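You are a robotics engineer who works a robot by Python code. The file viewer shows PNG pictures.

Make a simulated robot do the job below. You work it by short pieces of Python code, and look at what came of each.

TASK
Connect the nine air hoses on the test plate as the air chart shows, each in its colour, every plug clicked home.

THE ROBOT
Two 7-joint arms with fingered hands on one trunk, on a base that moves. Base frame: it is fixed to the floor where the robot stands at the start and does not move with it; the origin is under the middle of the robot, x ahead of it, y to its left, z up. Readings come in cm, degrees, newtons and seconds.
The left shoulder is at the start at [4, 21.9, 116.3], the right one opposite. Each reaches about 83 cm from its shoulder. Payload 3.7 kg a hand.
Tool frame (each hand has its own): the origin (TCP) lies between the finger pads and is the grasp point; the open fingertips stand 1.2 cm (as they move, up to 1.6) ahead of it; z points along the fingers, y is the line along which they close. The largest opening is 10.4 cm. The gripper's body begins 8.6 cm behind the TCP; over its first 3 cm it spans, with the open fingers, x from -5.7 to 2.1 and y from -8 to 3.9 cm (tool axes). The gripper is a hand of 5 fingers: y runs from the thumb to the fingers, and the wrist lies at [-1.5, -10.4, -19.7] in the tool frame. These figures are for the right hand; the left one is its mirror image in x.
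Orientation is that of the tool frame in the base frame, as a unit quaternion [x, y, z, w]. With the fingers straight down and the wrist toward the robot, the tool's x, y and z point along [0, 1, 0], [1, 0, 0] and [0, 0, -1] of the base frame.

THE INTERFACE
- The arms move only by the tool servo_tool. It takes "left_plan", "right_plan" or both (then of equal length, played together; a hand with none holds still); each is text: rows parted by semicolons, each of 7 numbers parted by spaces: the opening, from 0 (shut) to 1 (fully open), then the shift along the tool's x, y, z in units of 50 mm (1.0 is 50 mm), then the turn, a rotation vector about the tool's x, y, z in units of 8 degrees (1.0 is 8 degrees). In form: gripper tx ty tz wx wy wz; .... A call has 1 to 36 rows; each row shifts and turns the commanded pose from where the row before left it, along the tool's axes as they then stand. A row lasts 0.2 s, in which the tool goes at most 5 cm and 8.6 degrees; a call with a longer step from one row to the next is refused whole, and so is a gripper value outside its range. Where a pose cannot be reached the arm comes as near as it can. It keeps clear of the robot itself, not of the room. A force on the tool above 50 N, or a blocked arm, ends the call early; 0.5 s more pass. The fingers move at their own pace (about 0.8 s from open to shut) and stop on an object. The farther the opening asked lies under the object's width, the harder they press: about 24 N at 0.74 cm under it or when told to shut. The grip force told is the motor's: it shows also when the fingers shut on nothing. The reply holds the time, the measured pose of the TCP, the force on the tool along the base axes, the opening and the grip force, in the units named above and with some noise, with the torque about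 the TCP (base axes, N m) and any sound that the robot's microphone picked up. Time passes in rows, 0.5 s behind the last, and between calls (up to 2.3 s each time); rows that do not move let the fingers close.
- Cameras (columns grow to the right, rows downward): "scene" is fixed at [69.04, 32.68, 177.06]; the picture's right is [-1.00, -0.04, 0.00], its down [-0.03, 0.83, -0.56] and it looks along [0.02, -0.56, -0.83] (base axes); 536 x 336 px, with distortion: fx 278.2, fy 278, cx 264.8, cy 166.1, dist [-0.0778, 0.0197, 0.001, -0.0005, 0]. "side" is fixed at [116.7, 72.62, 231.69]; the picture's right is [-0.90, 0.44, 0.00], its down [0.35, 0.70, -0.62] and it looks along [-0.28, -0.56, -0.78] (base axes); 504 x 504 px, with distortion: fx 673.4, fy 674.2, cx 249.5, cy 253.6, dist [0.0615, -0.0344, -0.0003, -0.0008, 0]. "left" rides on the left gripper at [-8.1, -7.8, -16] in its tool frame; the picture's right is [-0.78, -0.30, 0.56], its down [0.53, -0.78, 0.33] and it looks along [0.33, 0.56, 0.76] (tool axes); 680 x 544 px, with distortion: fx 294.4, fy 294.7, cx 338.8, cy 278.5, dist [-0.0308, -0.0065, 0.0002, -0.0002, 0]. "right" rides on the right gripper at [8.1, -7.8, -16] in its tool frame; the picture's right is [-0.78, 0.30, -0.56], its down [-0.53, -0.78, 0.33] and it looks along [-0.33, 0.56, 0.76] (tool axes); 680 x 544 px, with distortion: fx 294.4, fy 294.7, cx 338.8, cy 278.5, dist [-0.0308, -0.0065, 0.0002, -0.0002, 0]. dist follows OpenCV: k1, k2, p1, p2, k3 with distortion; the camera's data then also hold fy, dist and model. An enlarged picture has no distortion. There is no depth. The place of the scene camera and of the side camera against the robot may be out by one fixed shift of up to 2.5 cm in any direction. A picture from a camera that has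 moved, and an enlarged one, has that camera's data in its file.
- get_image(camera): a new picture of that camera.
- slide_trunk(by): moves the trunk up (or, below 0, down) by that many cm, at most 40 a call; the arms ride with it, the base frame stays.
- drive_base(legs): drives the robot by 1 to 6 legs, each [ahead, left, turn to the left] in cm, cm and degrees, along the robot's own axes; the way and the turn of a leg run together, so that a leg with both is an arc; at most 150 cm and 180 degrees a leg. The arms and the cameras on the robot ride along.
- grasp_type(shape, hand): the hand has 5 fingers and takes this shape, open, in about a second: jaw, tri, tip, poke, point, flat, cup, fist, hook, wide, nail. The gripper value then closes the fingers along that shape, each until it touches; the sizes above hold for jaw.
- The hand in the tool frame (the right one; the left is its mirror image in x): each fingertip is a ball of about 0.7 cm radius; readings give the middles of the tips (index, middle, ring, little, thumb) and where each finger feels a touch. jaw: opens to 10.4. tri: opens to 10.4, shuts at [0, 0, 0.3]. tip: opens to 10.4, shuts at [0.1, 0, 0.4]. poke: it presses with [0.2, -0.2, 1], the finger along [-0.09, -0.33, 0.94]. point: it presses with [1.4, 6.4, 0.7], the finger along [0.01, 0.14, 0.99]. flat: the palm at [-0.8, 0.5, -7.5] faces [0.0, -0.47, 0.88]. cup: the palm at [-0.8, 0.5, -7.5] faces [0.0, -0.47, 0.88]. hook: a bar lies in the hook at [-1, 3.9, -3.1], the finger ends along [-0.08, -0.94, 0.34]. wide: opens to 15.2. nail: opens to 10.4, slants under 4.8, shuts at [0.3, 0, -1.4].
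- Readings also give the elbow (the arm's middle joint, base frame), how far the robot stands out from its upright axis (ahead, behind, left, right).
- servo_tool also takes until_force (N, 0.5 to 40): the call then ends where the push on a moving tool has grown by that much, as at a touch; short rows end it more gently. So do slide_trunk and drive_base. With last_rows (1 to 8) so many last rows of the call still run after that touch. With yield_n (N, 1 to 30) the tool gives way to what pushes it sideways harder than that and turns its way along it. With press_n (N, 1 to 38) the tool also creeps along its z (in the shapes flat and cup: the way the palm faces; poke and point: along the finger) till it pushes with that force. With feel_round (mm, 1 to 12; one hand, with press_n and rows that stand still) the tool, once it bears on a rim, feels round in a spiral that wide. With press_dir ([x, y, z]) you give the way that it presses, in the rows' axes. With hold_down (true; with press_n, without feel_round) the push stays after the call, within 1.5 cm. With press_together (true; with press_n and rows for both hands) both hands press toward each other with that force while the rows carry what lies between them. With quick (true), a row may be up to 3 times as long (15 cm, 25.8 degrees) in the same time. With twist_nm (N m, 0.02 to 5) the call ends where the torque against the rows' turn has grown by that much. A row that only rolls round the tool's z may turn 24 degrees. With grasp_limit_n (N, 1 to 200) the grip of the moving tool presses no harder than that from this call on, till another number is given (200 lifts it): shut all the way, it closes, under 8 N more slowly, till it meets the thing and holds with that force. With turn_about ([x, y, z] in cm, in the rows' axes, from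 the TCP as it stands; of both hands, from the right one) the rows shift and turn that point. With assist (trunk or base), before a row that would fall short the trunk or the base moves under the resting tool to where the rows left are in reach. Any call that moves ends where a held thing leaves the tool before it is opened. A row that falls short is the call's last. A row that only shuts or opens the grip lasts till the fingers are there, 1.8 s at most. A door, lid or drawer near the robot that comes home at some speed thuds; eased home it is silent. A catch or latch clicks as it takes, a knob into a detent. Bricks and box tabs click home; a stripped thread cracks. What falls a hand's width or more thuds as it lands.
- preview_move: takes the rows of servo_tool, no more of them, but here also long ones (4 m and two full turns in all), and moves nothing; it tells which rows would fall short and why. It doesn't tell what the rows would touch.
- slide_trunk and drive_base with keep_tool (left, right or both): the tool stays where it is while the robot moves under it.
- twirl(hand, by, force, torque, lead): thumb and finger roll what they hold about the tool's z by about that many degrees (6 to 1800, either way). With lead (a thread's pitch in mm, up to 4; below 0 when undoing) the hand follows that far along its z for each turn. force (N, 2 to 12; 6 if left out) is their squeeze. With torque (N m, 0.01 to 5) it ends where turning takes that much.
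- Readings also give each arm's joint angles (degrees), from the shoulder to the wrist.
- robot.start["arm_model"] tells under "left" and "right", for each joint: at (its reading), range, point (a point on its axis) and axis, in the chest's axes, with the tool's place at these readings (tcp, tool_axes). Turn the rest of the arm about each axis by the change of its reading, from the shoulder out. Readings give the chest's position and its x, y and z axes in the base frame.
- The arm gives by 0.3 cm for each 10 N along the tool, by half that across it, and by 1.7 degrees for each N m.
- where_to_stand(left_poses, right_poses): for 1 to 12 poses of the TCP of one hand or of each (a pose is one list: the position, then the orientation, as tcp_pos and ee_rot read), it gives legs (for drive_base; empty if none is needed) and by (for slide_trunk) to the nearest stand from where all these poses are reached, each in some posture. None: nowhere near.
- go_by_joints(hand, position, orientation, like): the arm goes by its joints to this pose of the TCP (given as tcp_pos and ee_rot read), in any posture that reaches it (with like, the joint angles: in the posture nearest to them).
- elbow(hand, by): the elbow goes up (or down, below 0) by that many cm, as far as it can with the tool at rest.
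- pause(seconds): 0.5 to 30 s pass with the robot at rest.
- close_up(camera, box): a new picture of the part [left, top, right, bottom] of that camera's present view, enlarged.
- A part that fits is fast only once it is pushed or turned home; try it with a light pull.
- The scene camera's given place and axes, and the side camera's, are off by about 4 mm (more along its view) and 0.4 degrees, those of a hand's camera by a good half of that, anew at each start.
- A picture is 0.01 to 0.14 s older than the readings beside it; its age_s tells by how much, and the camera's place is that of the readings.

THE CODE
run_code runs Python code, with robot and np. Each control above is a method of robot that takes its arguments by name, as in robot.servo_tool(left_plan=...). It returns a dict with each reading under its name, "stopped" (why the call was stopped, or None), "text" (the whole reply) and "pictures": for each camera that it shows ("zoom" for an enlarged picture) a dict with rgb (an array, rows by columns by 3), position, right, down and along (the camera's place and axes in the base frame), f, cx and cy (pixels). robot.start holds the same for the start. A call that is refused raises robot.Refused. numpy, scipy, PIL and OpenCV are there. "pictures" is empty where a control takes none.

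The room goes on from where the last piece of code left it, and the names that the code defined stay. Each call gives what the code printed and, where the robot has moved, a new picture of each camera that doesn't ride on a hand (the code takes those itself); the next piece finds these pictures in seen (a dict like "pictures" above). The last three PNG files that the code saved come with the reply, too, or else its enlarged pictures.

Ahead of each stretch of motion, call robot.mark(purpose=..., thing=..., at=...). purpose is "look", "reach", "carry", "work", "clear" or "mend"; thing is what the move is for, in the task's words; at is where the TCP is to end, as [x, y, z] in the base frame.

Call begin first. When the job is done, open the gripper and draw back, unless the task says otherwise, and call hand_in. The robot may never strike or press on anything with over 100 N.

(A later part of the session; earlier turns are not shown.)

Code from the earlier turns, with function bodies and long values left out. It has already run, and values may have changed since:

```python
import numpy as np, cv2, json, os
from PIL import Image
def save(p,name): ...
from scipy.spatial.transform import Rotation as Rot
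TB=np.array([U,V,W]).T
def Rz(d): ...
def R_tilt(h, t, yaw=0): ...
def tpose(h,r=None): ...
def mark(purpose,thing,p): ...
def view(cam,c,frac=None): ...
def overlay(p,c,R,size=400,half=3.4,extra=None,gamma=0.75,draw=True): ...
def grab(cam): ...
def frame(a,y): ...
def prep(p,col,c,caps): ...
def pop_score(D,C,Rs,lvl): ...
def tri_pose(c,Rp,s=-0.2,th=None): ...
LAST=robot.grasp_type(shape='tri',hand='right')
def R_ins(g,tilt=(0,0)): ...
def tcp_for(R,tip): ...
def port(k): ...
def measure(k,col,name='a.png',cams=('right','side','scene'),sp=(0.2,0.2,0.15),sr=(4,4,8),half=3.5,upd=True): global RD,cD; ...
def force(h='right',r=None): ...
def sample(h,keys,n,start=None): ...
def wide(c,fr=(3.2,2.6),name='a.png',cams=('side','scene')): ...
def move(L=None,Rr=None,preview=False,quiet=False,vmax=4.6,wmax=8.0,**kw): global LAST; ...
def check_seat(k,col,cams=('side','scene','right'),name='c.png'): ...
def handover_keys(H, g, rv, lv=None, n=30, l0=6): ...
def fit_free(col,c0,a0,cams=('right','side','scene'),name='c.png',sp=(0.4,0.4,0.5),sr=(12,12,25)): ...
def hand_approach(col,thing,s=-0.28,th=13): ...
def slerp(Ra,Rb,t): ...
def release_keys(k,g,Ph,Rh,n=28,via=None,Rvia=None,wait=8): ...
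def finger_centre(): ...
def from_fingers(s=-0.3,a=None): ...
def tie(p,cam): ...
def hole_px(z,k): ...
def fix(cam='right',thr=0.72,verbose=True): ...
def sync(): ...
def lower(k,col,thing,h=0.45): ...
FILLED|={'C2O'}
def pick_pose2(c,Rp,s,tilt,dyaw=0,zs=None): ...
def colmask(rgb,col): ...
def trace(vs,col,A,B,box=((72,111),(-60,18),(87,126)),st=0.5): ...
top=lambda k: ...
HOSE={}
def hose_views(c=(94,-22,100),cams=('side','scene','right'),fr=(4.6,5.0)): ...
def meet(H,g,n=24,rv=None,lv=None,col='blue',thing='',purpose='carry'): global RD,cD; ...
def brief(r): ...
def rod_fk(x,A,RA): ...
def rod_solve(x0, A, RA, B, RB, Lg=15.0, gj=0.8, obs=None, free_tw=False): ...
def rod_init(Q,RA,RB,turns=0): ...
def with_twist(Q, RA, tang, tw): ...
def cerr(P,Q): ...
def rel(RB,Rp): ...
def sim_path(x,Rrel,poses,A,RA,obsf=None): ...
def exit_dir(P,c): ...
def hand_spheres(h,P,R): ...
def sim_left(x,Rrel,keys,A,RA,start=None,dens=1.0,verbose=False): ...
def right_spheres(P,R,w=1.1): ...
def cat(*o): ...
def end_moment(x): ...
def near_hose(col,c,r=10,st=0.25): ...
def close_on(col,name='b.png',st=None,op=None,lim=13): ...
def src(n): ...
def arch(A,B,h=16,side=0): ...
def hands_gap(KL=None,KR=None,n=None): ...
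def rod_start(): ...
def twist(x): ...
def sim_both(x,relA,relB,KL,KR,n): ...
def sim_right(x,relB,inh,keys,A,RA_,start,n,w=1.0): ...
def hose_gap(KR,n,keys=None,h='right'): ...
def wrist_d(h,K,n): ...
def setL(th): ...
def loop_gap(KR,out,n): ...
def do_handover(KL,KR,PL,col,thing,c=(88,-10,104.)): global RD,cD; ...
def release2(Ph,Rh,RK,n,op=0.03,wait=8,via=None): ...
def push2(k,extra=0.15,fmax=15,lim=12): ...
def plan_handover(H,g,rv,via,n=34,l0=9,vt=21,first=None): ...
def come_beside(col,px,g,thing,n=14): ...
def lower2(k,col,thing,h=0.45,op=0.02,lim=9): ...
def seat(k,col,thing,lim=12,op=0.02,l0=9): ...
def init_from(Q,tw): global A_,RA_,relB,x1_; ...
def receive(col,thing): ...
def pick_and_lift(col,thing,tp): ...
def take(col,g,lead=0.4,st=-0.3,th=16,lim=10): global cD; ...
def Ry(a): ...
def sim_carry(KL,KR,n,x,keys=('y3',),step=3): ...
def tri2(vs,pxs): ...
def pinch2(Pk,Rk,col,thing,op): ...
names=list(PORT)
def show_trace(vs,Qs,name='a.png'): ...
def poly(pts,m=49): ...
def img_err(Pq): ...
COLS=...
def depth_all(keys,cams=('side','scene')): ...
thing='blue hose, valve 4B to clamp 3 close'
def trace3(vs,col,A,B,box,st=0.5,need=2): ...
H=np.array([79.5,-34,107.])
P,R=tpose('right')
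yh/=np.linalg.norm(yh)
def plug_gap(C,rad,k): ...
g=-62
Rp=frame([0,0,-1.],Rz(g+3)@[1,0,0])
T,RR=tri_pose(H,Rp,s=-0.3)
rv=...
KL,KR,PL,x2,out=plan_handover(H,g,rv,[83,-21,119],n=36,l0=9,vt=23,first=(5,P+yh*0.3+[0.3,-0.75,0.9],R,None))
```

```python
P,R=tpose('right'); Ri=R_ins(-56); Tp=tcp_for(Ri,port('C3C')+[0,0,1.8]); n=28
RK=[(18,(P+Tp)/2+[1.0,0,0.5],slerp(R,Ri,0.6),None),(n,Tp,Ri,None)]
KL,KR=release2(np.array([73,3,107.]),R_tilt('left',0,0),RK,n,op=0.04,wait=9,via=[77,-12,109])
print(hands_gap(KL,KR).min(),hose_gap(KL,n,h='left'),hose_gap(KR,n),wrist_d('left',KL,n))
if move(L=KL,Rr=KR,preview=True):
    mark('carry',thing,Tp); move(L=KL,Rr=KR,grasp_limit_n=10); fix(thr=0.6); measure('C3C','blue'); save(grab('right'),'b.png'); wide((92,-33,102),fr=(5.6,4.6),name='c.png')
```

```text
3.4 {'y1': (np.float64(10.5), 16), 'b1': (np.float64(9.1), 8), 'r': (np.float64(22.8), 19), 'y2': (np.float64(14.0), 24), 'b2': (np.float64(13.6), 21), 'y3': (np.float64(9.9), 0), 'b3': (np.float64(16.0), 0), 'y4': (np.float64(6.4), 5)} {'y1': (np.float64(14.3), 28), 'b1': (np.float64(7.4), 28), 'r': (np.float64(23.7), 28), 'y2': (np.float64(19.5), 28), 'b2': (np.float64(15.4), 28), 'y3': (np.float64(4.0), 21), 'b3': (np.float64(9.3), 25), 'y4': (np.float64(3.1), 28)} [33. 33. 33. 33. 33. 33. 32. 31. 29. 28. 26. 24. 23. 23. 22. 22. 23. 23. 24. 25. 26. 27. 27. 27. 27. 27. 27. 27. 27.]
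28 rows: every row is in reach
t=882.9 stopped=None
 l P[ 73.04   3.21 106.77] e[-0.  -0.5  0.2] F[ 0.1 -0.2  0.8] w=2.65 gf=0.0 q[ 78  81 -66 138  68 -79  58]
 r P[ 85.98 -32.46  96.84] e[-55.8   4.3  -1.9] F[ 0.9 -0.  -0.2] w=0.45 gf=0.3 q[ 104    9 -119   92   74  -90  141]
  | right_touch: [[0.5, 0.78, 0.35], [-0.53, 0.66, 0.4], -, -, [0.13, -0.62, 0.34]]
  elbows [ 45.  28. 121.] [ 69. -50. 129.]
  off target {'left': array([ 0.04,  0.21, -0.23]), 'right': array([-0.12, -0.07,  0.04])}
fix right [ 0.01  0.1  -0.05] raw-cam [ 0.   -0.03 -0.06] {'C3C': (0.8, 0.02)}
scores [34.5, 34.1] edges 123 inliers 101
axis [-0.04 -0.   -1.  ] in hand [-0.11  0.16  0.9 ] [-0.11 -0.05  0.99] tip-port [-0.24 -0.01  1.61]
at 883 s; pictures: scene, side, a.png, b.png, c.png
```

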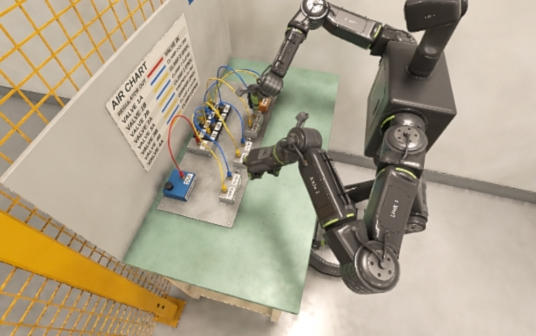

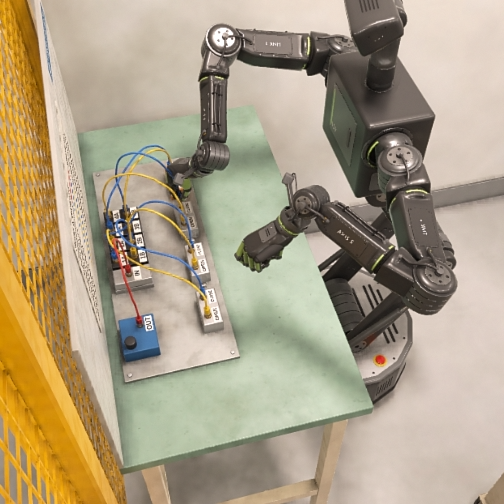

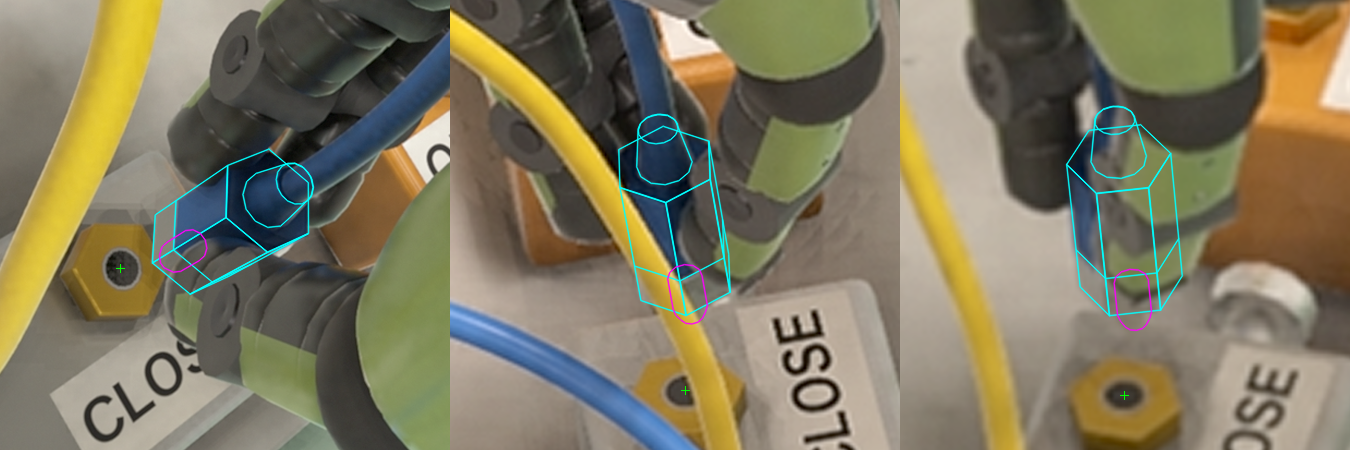

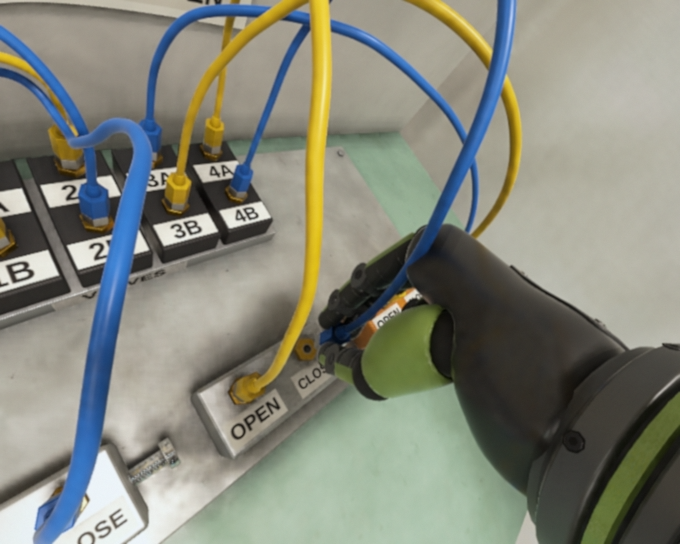

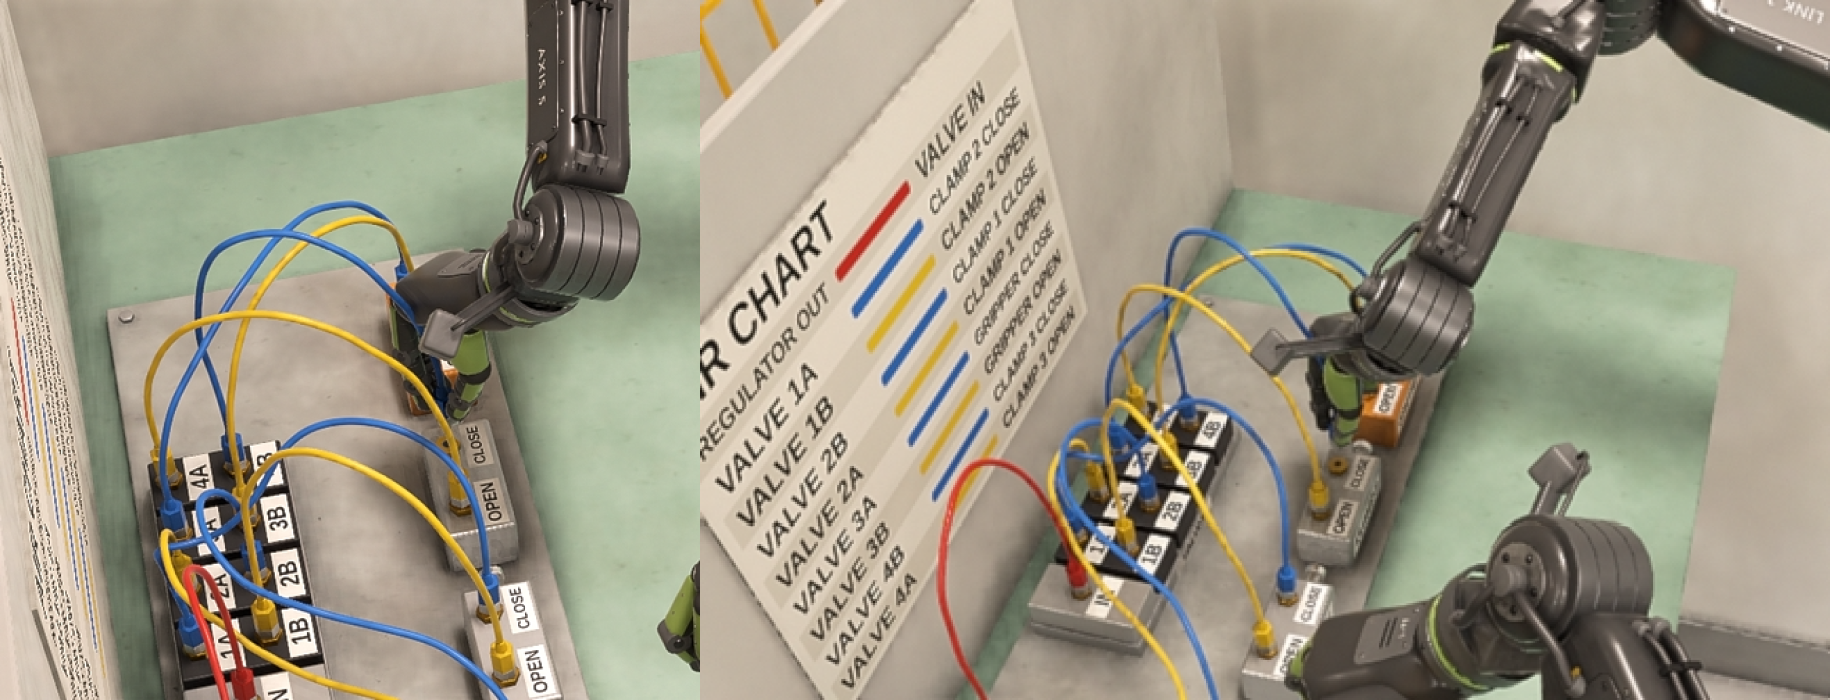

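```python
seat('C3C','blue',thing,op=0.0,l0=6)
```

```text
no ports
scores [39.3, 39.2] edges 121 inliers 108
axis [ 0.04  0.02 -1.  ] in hand [-0.06  0.15  0.84] [-0.06 -0.04  1.  ] tip-port [0.11 0.   0.51]
grip 0.4 3.9 [ 0.92  0.77  0.36 -0.91  1.    0.34  0.02 -1.23  0.36]
err [0.11 0.   0.51] [-0.96  0.2   0.5 ]
t=887.6 stopped=stopped in row 12 (right hand): the force on the tool changed by as much as was asked; the commanded pose now lies on the row's line, as far along as the tool got
 l P[ 73.07   3.29 106.7 ] e[-0.1 -0.1  0.3] F[-0.   0.2 -0.1] w=2.65 gf=0.1 q[ 79  81 -66 138  68 -80  58]
 r P[ 85.99 -32.53  94.04] e[-55.8   6.4  -3.2] F[ 0.4 -0.3  2.5] w=0.37 gf=12.3 q[  97   10 -115   93   65  -93  144]
  | right_touch: [[0.64, 0.62, 0.39], [-0.59, 0.62, 0.69], -, -, [0.15, -0.47, 0.29]]
  | heard: snap
  | stopped in row 12 (right hand): the force on the tool changed by as much as was asked; the commanded pose now lies on the row's line, as far along as the tool got
  elbows [ 45.  28. 121.] [ 69. -51. 125.]
  off target {'right': array([ 0.16, -0.09,  0.88])}
[ 0.83  0.65  0.42 -1.    1.09  0.41  0.   -1.02  0.25]
snap True
pull [-0.83  0.43 -0.8 ] moved [0.   0.02 0.09] w 0.33 []
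scores [44.4, 44.0] edges 127 inliers 107
axis [ 0.03  0.06 -1.  ] in hand [-0.09  0.19  0.82] [-0.04 -0.09  1.  ] tip-port [ 0.01  0.   -0.96]
at 889 s; pictures: scene, side, a.png, b.png, c.png
```

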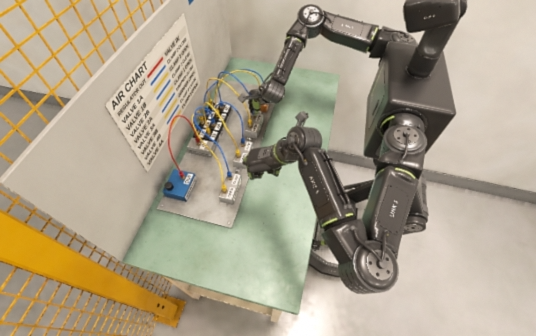

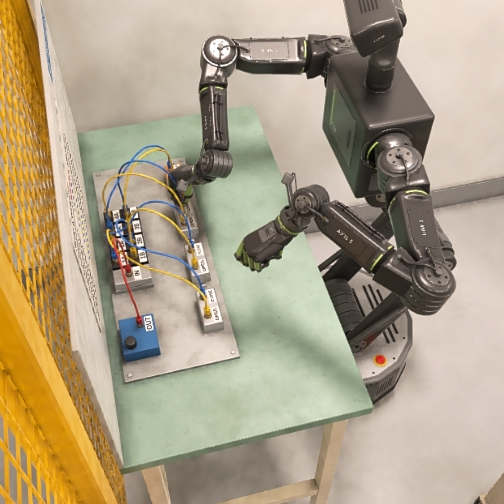

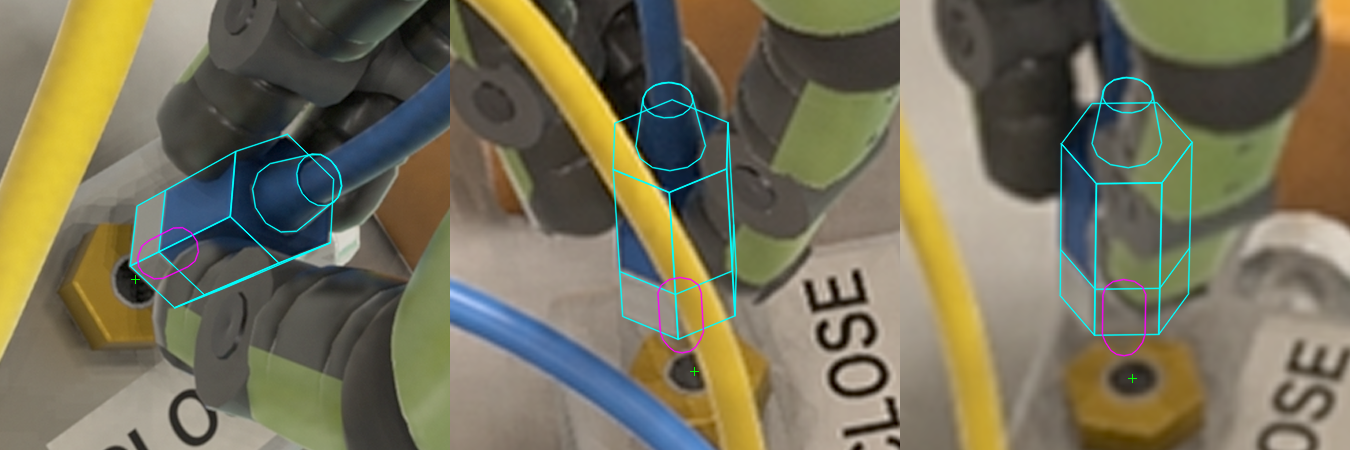

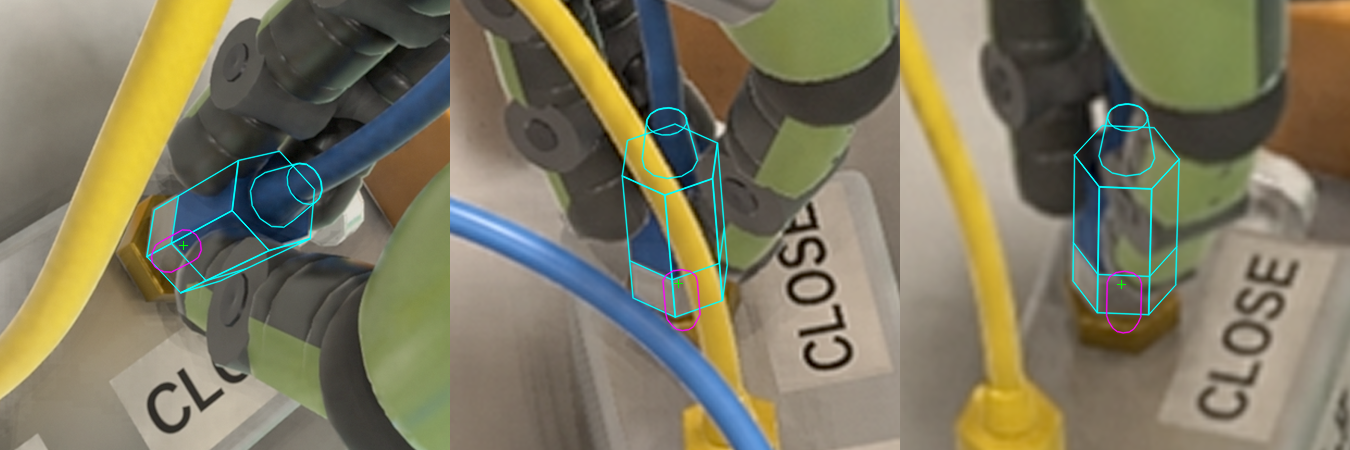

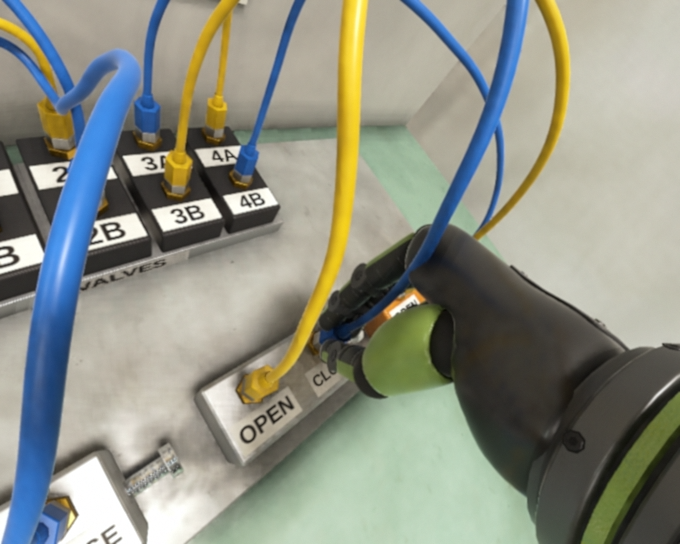

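```python
P,R=tpose('right'); mark('work',thing,P+[0,0,0.3])
move(Rr=[(2,P+[0.05,0,0.34],R,None),(4,P+[0.05,0,0.34],R,None)],quiet=True); print('pull',force(),'moved',tpose('right')[0]-P,LAST['right_grip_width'],[l for l in LAST['text'].split('\n') if 'heard' in l])
measure('C3C','blue',name='a.png',upd=False,sp=(0.2,0.2,0.4))
ims=[check_seat(k,COLS[k],name=None) for k in('C3O','4B','4A')]
Image.fromarray(np.vstack([i for i in ims if i.shape==ims[0].shape])).save('b.png')
```

```text
pull [-0.05  0.06 -4.  ] moved [0.07 0.1  0.39] 0.36 []
scores [45.3, 45.3] edges 123 inliers 105
axis [ 0.01  0.09 -1.  ] in hand [-0.24  0.31  1.  ] [-0.05 -0.12  0.99] tip-port [-0.01 -0.02 -0.75]
scores [115.6, 113.4] edges 262 inliers 204
C3O tip-port [ 0.02 -0.03 -0.79]
scores [129.3, 129.2] edges 260 inliers 204
4B tip-port [-0.01  0.03 -0.9 ]
scores [123.1, 123.1] edges 264 inliers 200
4A tip-port [-0.    0.01 -0.88]
at 890 s; pictures: scene, side, a.png, b.png
```

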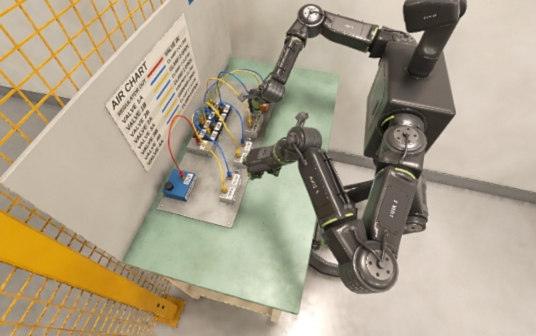

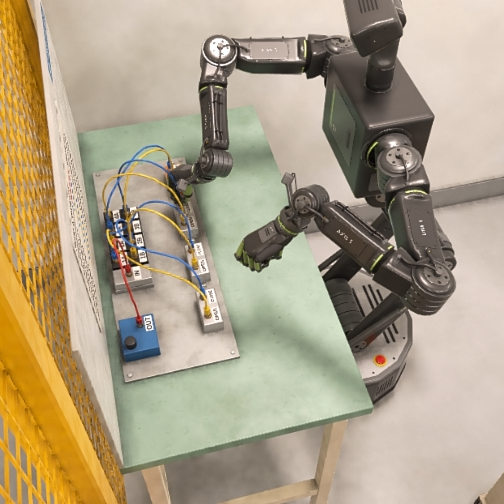

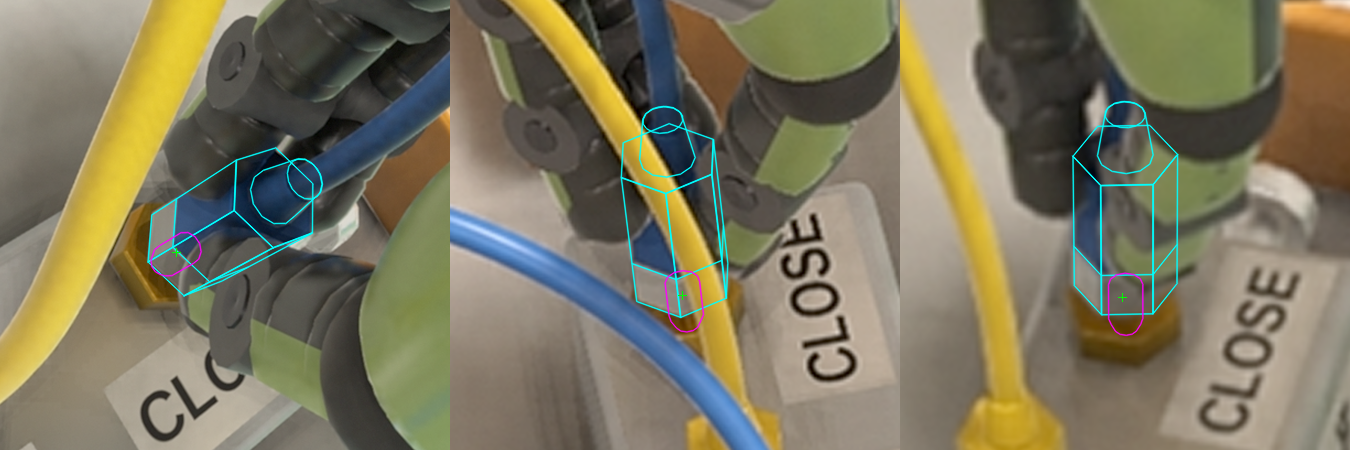

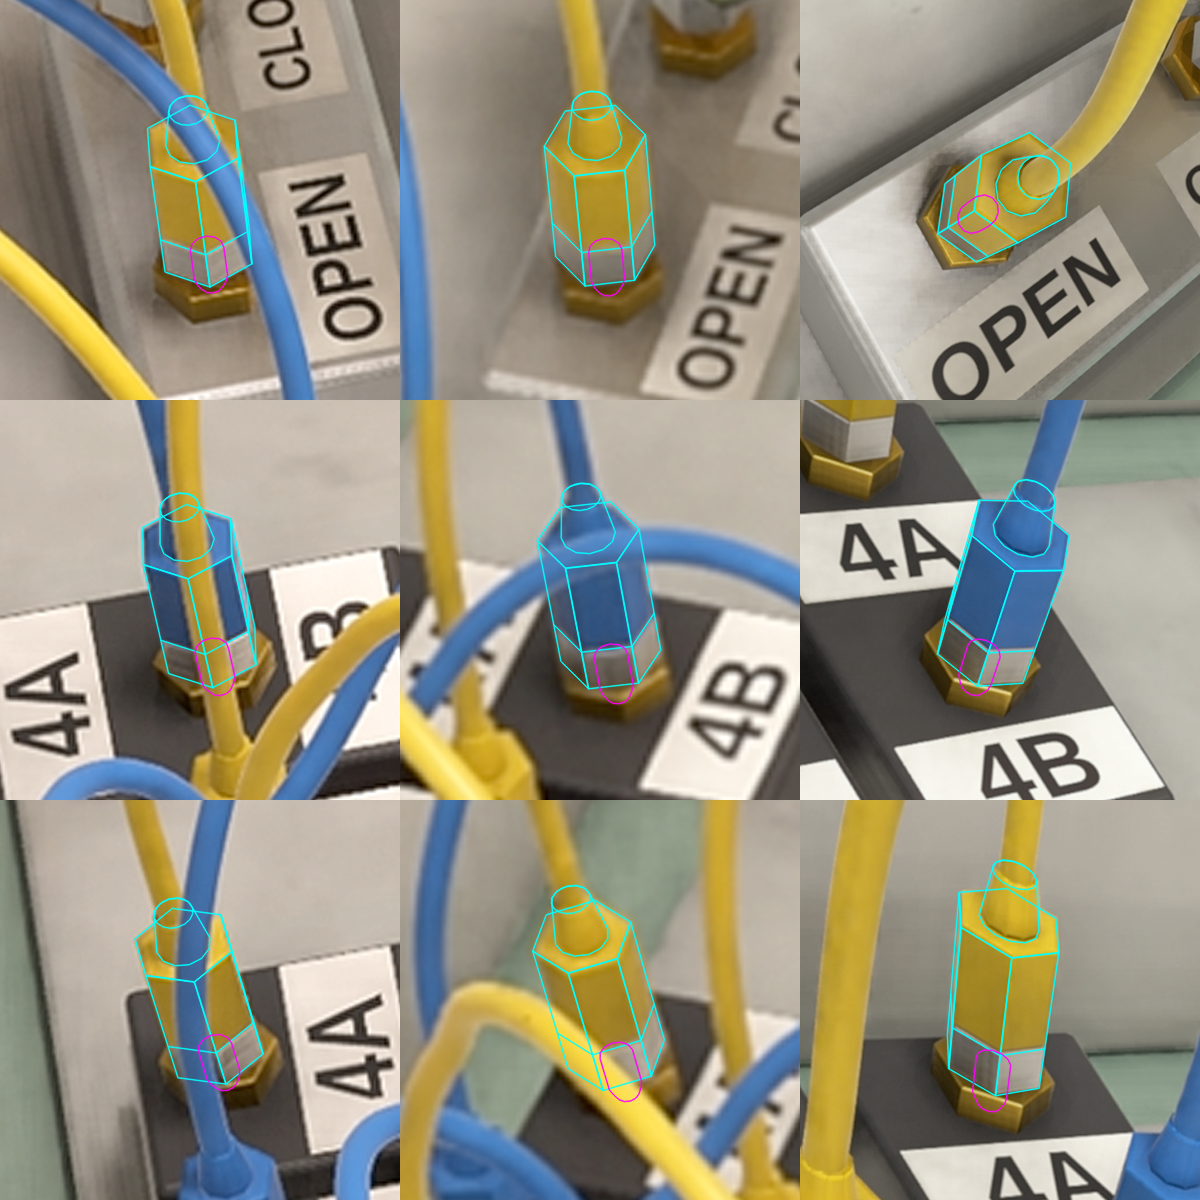

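```python
FILLED.add('C3C')
P,R=tpose('right'); mark('work',thing,P-[0,0,0.3])
move(Rr=[(2,P+[-0.03,-0.04,-0.3],R,None),(4,P+[-0.03,-0.04,-0.3],R,None)],quiet=True); print('force',force(),'moved',tpose('right')[0]-P)
measure('C3C','blue',name='a.png',upd=False,sp=(0.2,0.2,0.4))
```

```text
force [-0.51  0.99  0.05] moved [-0.08 -0.14 -0.14]
scores [46.0, 45.8] edges 127 inliers 109
axis [ 0.01  0.09 -1.  ] in hand [-0.1   0.23  0.85] [-0.05 -0.12  0.99] tip-port [-0.02 -0.   -0.72]
at 891 s; pictures: scene, side, a.png
```

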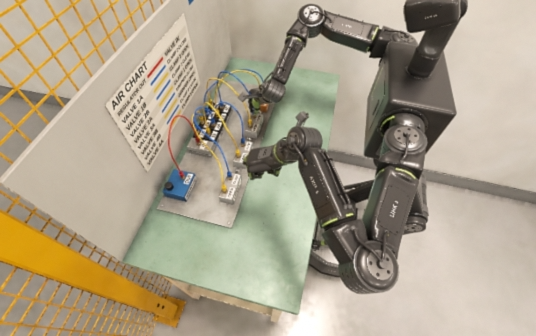

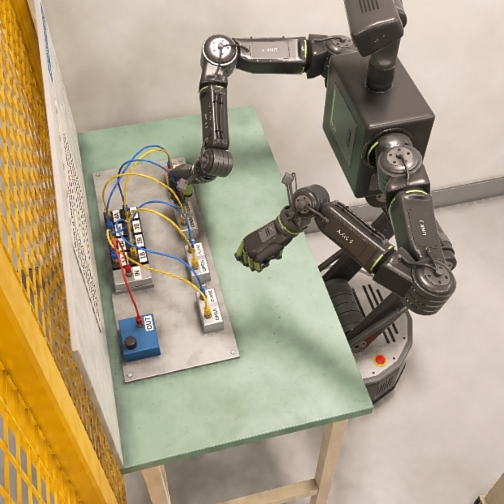

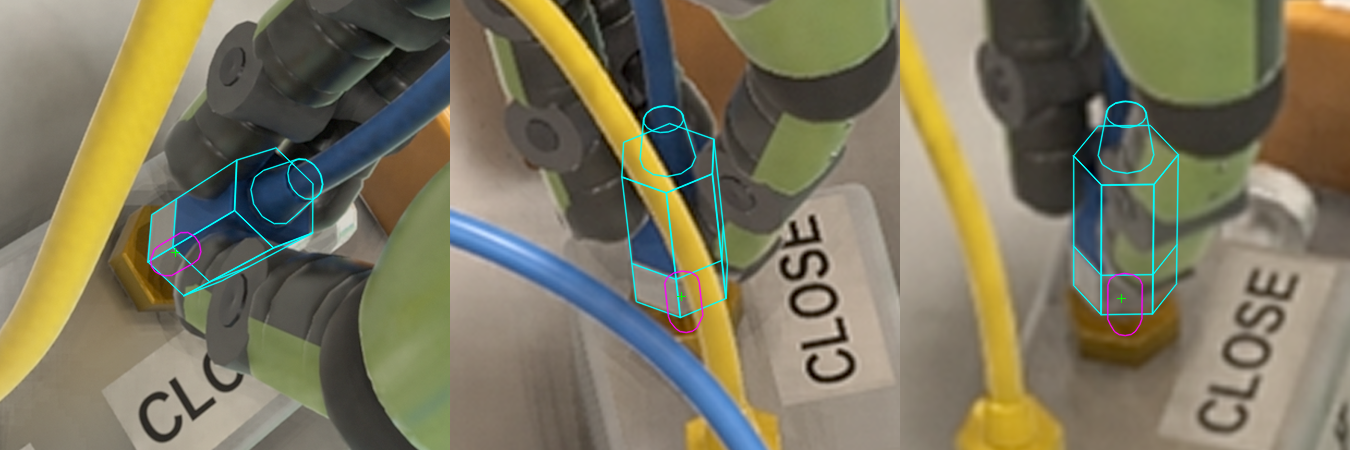

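```python
P,R=tpose('right'); mark('work',thing,P-[0,0,0.4])
r=move(Rr=[(6,P+[-0.03,0.1,-0.85],R,None)],until_force=9); print('force',force(),'moved',tpose('right')[0]-P,np.array(LAST['right_fingertips'])[[0,1,4]].ravel())
measure('C3C','blue',name='a.png',upd=False,sp=(0.2,0.2,0.4))
```

```text
t=892.4 stopped=stopped in row 6 (right hand): the force on the tool changed by as much as was asked; the commanded pose now lies on the row's line, as far along as the tool got
 l P[ 73.06   3.28 106.69] e[-0.1 -0.1  0.3] F[ 0.8 -0.7  0.3] w=2.65 gf=0.1 q[ 79  81 -66 138  68 -80  58]
 r P[ 85.97 -32.5   94.35] e[-55.8   6.2  -3.5] F[-0.   0.1  0.3] w=0.44 gf=12.4 q[  97   10 -115   93   65  -94  143]
  | right_touch: [[0.6, 0.56, 0.43], [-0.44, 0.78, 0.86], -, -, [0.14, -0.47, 0.24]]
  | stopped in row 6 (right hand): the force on the tool changed by as much as was asked; the commanded pose now lies on the row's line, as far along as the tool got
  elbows [ 45.  28. 121.] [ 70. -52. 125.]
  off target {'right': array([ 0.01, -0.04,  0.81])}
force [-0.02  0.1   0.3 ] moved [-0.02  0.06 -0.04] [ 0.92  0.72  0.41 -0.73  1.15  0.43 -0.04 -0.96  0.4 ]
scores [49.2, 49.0] edges 126 inliers 100
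axis [ 0.01  0.09 -1.  ] in hand [-0.08  0.29  0.83] [-0.05 -0.13  0.99] tip-port [-0.01  0.01 -0.74]
at 892 s; pictures: scene, side, a.png
```

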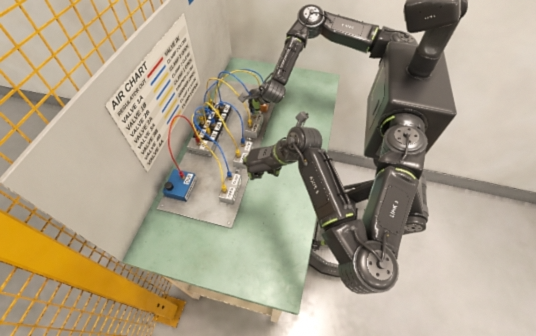

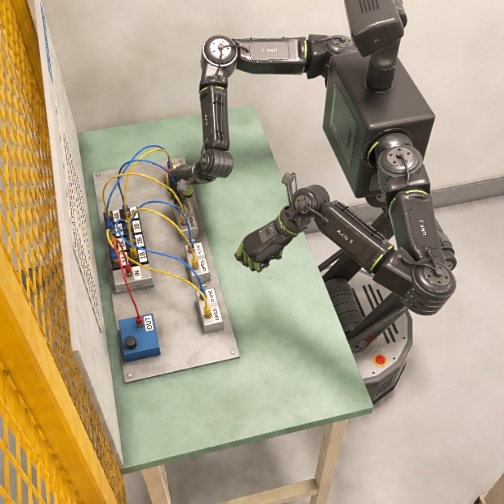

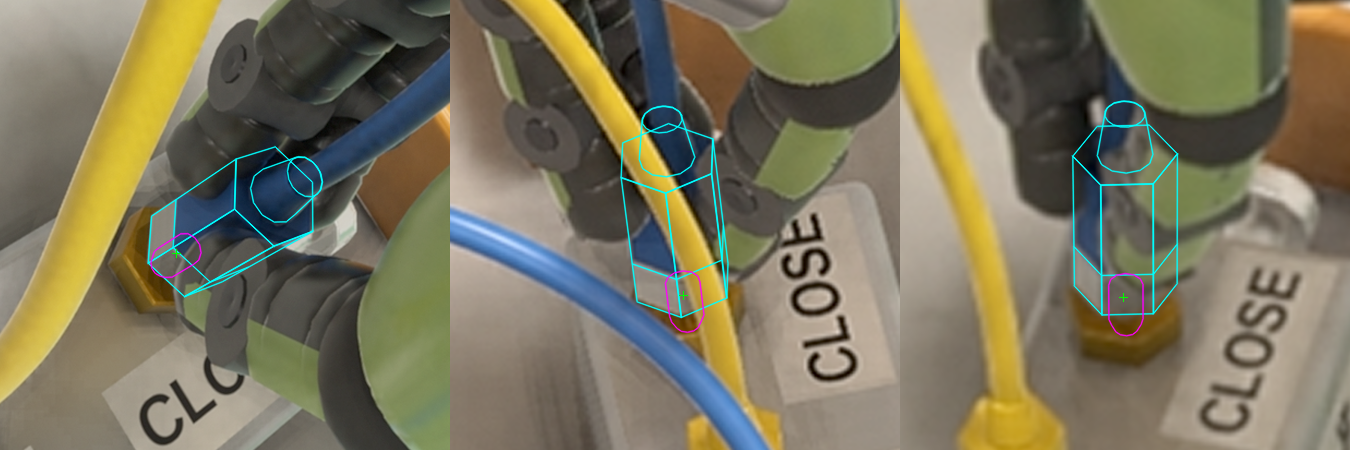

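```python
P,R=tpose('right')
r=move(Rr=[(2,P+[0.02,0.2,-0.1],R,None),(10,P+[-0.05,0.26,-1.35],R,None)],until_force=15); print('force',force(),'moved',tpose('right')[0]-P,np.array(LAST['right_fingertips'])[[0,1,4]].ravel())
measure('C3C','blue',name='a.png',upd=False,sp=(0.2,0.2,0.4))
```

```text
t=894.9 stopped=stopped in row 10 (right hand): the force on the tool changed by as much as was asked; the commanded pose now lies on the row's line, as far along as the tool got
 l P[ 73.08   3.27 106.69] e[-0.1 -0.1  0.3] F[-0.6 -0.1  0.2] w=2.65 gf=0.1 q[ 79  81 -66 138  68 -80  58]
 r P[ 85.92 -32.41  94.03] e[-56.1   6.3  -3.4] F[ 0.1 -2.2  2.7] w=0.38 gf=11.6 q[  96   10 -114   93   65  -94  144]
  | right_touch: [[0.62, 0.61, 0.35], [-0.48, 0.81, 0.93], -, -, [0.07, -0.36, 0.33]]
  | stopped in row 10 (right hand): the force on the tool changed by as much as was asked; the commanded pose now lies on the row's line, as far along as the tool got
  elbows [ 45.  28. 121.] [ 69. -51. 124.]
  off target {'right': array([ 0.  , -0.17,  1.04])}
force [ 0.07 -2.23  2.7 ] moved [-0.05  0.09 -0.31] [ 0.92  0.72  0.41 -0.91  1.12  0.39 -0.04 -0.96  0.4 ]
scores [34.0, 33.6] edges 120 inliers 85
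axis [ 0.    0.05 -1.  ] in hand [-0.11  0.39  0.9 ] [-0.08 -0.1   0.99] tip-port [-0.04 -0.12 -1.13]
at 895 s; pictures: scene, side, a.png
```

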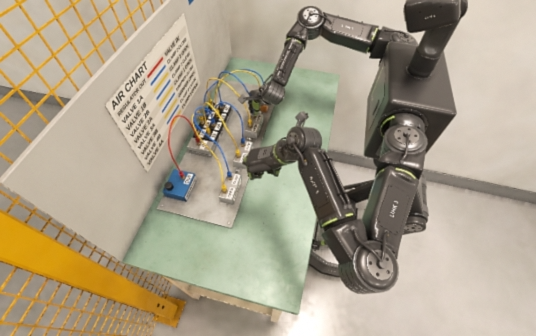

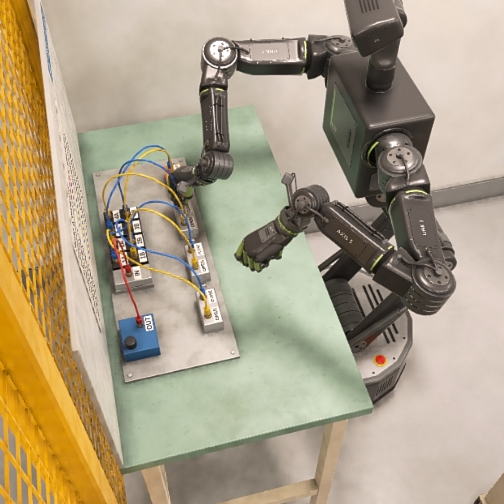

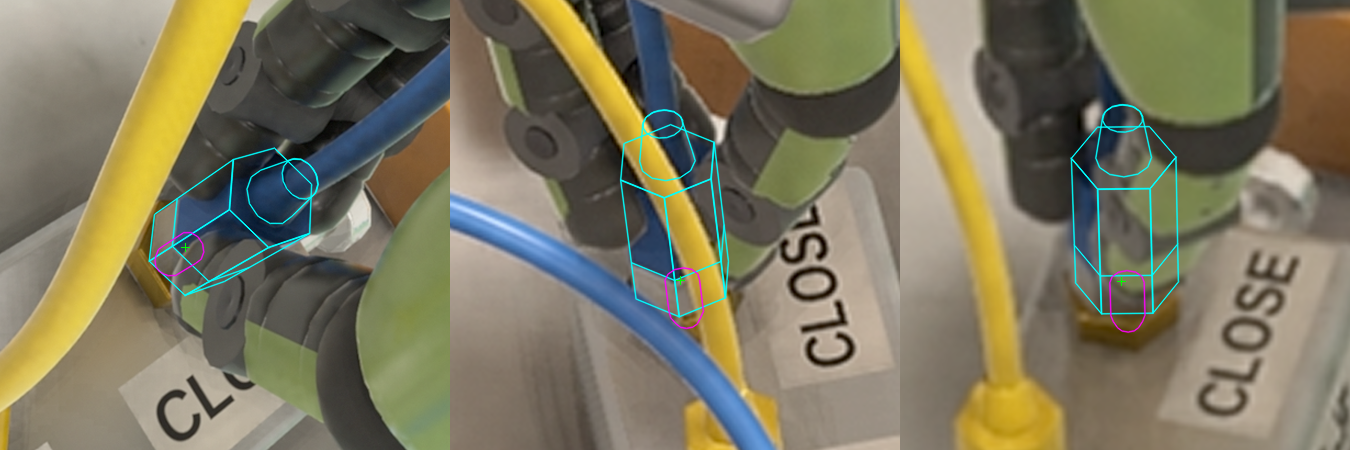

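```python
def gap_fit(k,cams=('side','scene'),show=False):
    c0=port(k)+[0,0,1.7]; R0_=frame([0,0,-1.],[1,0,0]); col=COLS[k]
    vs=[v for v in(view(c,c0,frac=8 if c in('right','left') else 12) for c in cams) if v is not None]
    D=[prep(p,col,c0,()) for p in vs]; rg=np.random.default_rng(2); out=[]
    sg0=np.array([0.2,0.015,0.015,3,3,20.])
    for rs in range(3):
        mu=np.zeros(6); Cv=np.diag(sg0**2)
        for it in range(16):
            X=rg.multivariate_normal(mu,Cv,1000 if it<2 else 350)
            Rs=R0_@Rot.from_rotvec(np.radians(X[:,3:]*[1,1,0])).as_matrix()@Rot.from_rotvec(np.radians(X[:,3:]*[0,0,1])).as_matrix()
            piv=port(k)+np.c_[X[:,1],X[:,2],-0.35+0*X[:,0]]; C=piv-Rs[:,:,2]*(0.35+1.7+X[:,:1])
            s=pop_score(D,C,Rs,0 if it<8 else 1)-0.5*np.sum((X/sg0)**2,1); o=np.argsort(-s)[:25]
            d=X[o]-mu; mu=X[o].mean(0); Cv=0.25*Cv+0.75*(0.6*np.cov(X[o].T)+0.4*d.T@d/len(o))+np.diag((sg0*0.004)**2)
        out.append((s[o[0]],X[o[0]],C[o[0]],Rs[o[0]]))
    out.sort(key=lambda o:-o[0]); s,X,c,R=out[0]
    print(k,'gap %.2f'%X[0],[round(float(o[1][0]),2) for o in out],'axis',R[:2,2].round(2),'score %.0f'%s)
    return X[0],c,R,vs
GF={}
for k in names:
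    if k!='C3C': GF[k]=gap_fit(k)
def sheet(keys,name,draw=False,half=2.0,size=200):
    rows_=[]
    for j in range(2):
        rows_.append(np.hstack([cv2.putText(overlay(GF[k][3][j],port(k)+[0,0,1.2],frame([0,0,-1.],[1,0,0]),size,half,draw=False).copy(),k,(4,18),cv2.FONT_HERSHEY_SIMPLEX,0.6,(255,0,255),2) for k in keys]))
    return np.vstack(rows_)
Image.fromarray(sheet(['OUT','IN','1A','1B','2A','2B'],None,size=260)).save('a.png')
Image.fromarray(sheet(['3A','3B','4A','4B','C3O'],None,size=260)).save('b.png')
Image.fromarray(sheet(['C1O','C1C','C2O','C2C','GO','GC'],None,size=260)).save('c.png')
```

```text
OUT gap 0.01 [0.01, -0.03, -0.03] axis [ 0.02 -0.03] score 106
IN gap 0.02 [0.02, 0.03, 0.02] axis [ 0.02 -0.  ] score 98
1A gap 0.01 [0.01, 0.0, 0.01] axis [-0.03 -0.03] score 75
1B gap 0.10 [0.1, 0.1, 0.11] axis [0.01 0.01] score 103
2A gap -0.01 [-0.01, -0.02, -0.05] axis [-0.04  0.04] score 66
2B gap 0.09 [0.09, 0.1, 0.09] axis [-0.01  0.03] score 80
3A gap 0.07 [0.07, 0.06, 0.07] axis [-0.02 -0.02] score 96
3B gap -0.06 [-0.06, -0.06, -0.06] axis [0.02 0.02] score 51
4A gap 0.07 [0.07, 0.06, 0.05] axis [-0.04 -0.05] score 69
4B gap 0.04 [0.04, 0.03, 0.03] axis [-0.01 -0.01] score 69
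C1O gap 0.06 [0.06, 0.06, 0.05] axis [-0.04  0.02] score 102
C1C gap 0.05 [0.05, 0.04, 0.04] axis [-0.05  0.02] score 79
C2O gap 0.06 [0.06, 0.06, 0.06] axis [-0.04 -0.03] score 100
C2C gap 0.15 [0.15, 0.16, 0.16] axis [0.02 0.04] score 78
C3O gap 0.25 [0.25, 0.23, 0.24] axis [-0.02 -0.03] score 76
GO gap 0.29 [0.29, 0.3, 0.32] axis [-0.08  0.08] score -16
GC gap 0.05 [0.05, 0.05, 0.05] axis [-0.02  0.02] score 35
at 895 s; pictures: a.png, b.png, c.png
```

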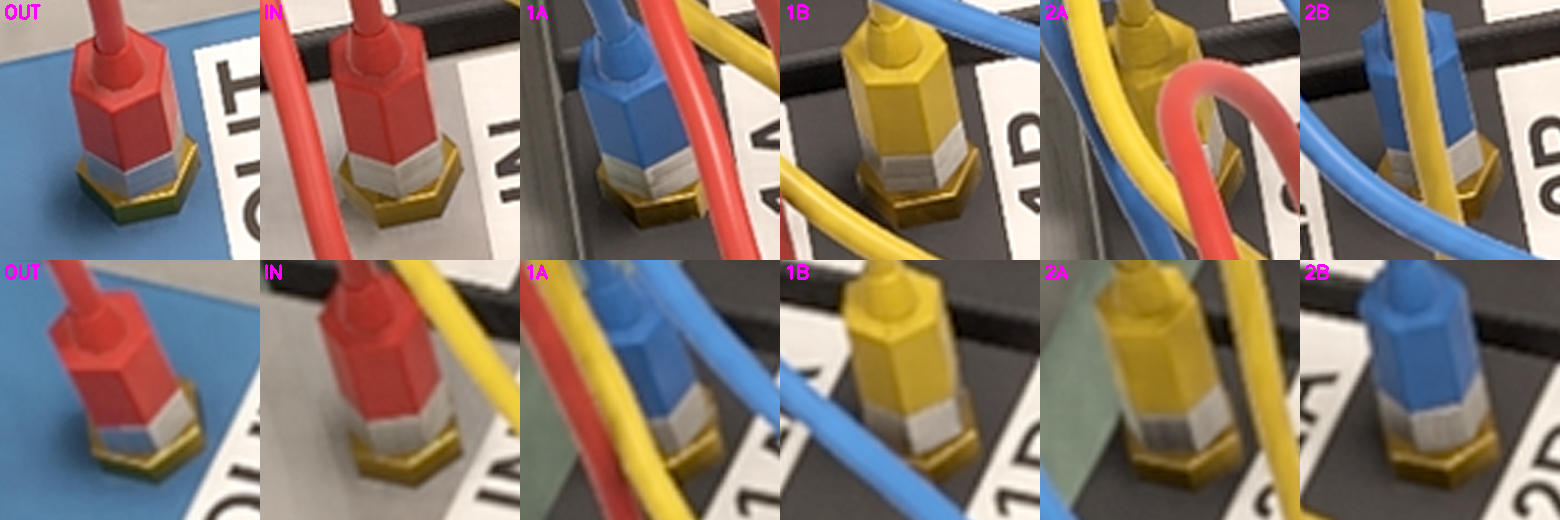

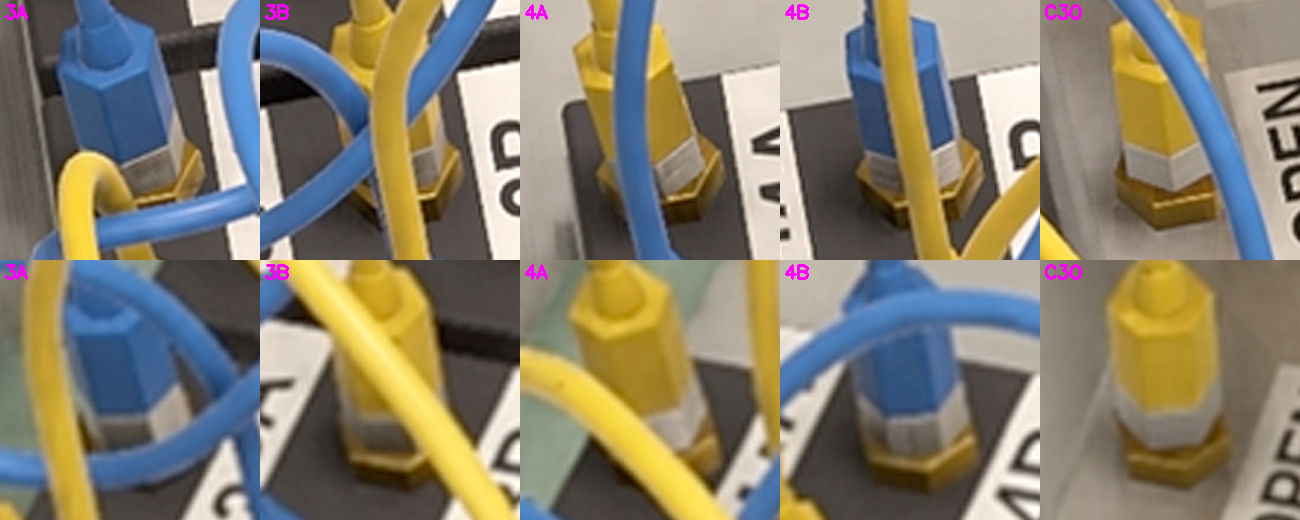

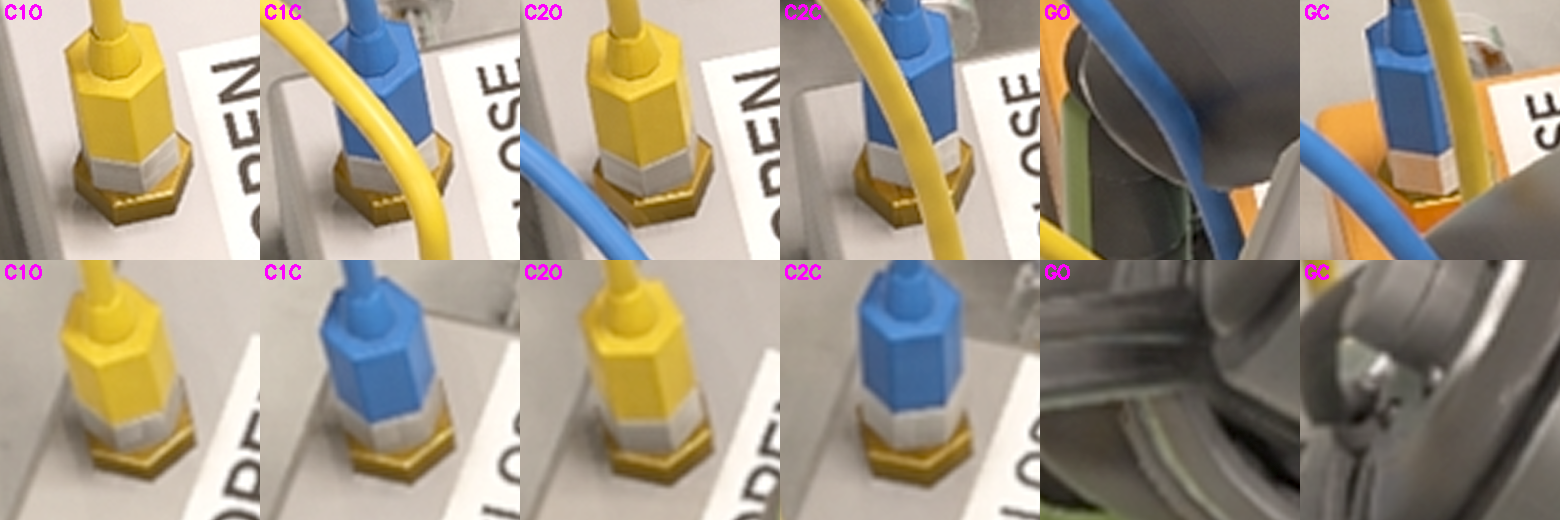

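```python
def tiles(cam,keys,size=300,half=1.7):
    o=[]
    for k in keys:
        c0=port(k)+[0,0,0.9]; v=view(cam,c0,frac=12)
        im=np.zeros((size,size,3),np.uint8) if v is None else overlay(v,c0,frame([0,0,-1.],[1,0,0]),size,half,draw=False).copy()
        if v is not None:
            d=TB.T@v['position']-c0; k=k+' el%.0f'%np.degrees(np.arcsin(d[2]/np.linalg.norm(d)))
        o.append(cv2.putText(im,k,(4,18),cv2.FONT_HERSHEY_SIMPLEX,0.6,(255,0,255),2))
    return np.hstack(o)
Image.fromarray(np.vstack([tiles('left',['C2O','C2C','C3O','1B','2B']),tiles('right',['C2C','C3O','1B','2B','3B']),tiles('right',['1A','2A','3A','4A','4B'])])).save('a.png')
save(grab('left'),'b.png')
```

```text
at 895 s; pictures: a.png, b.png
```

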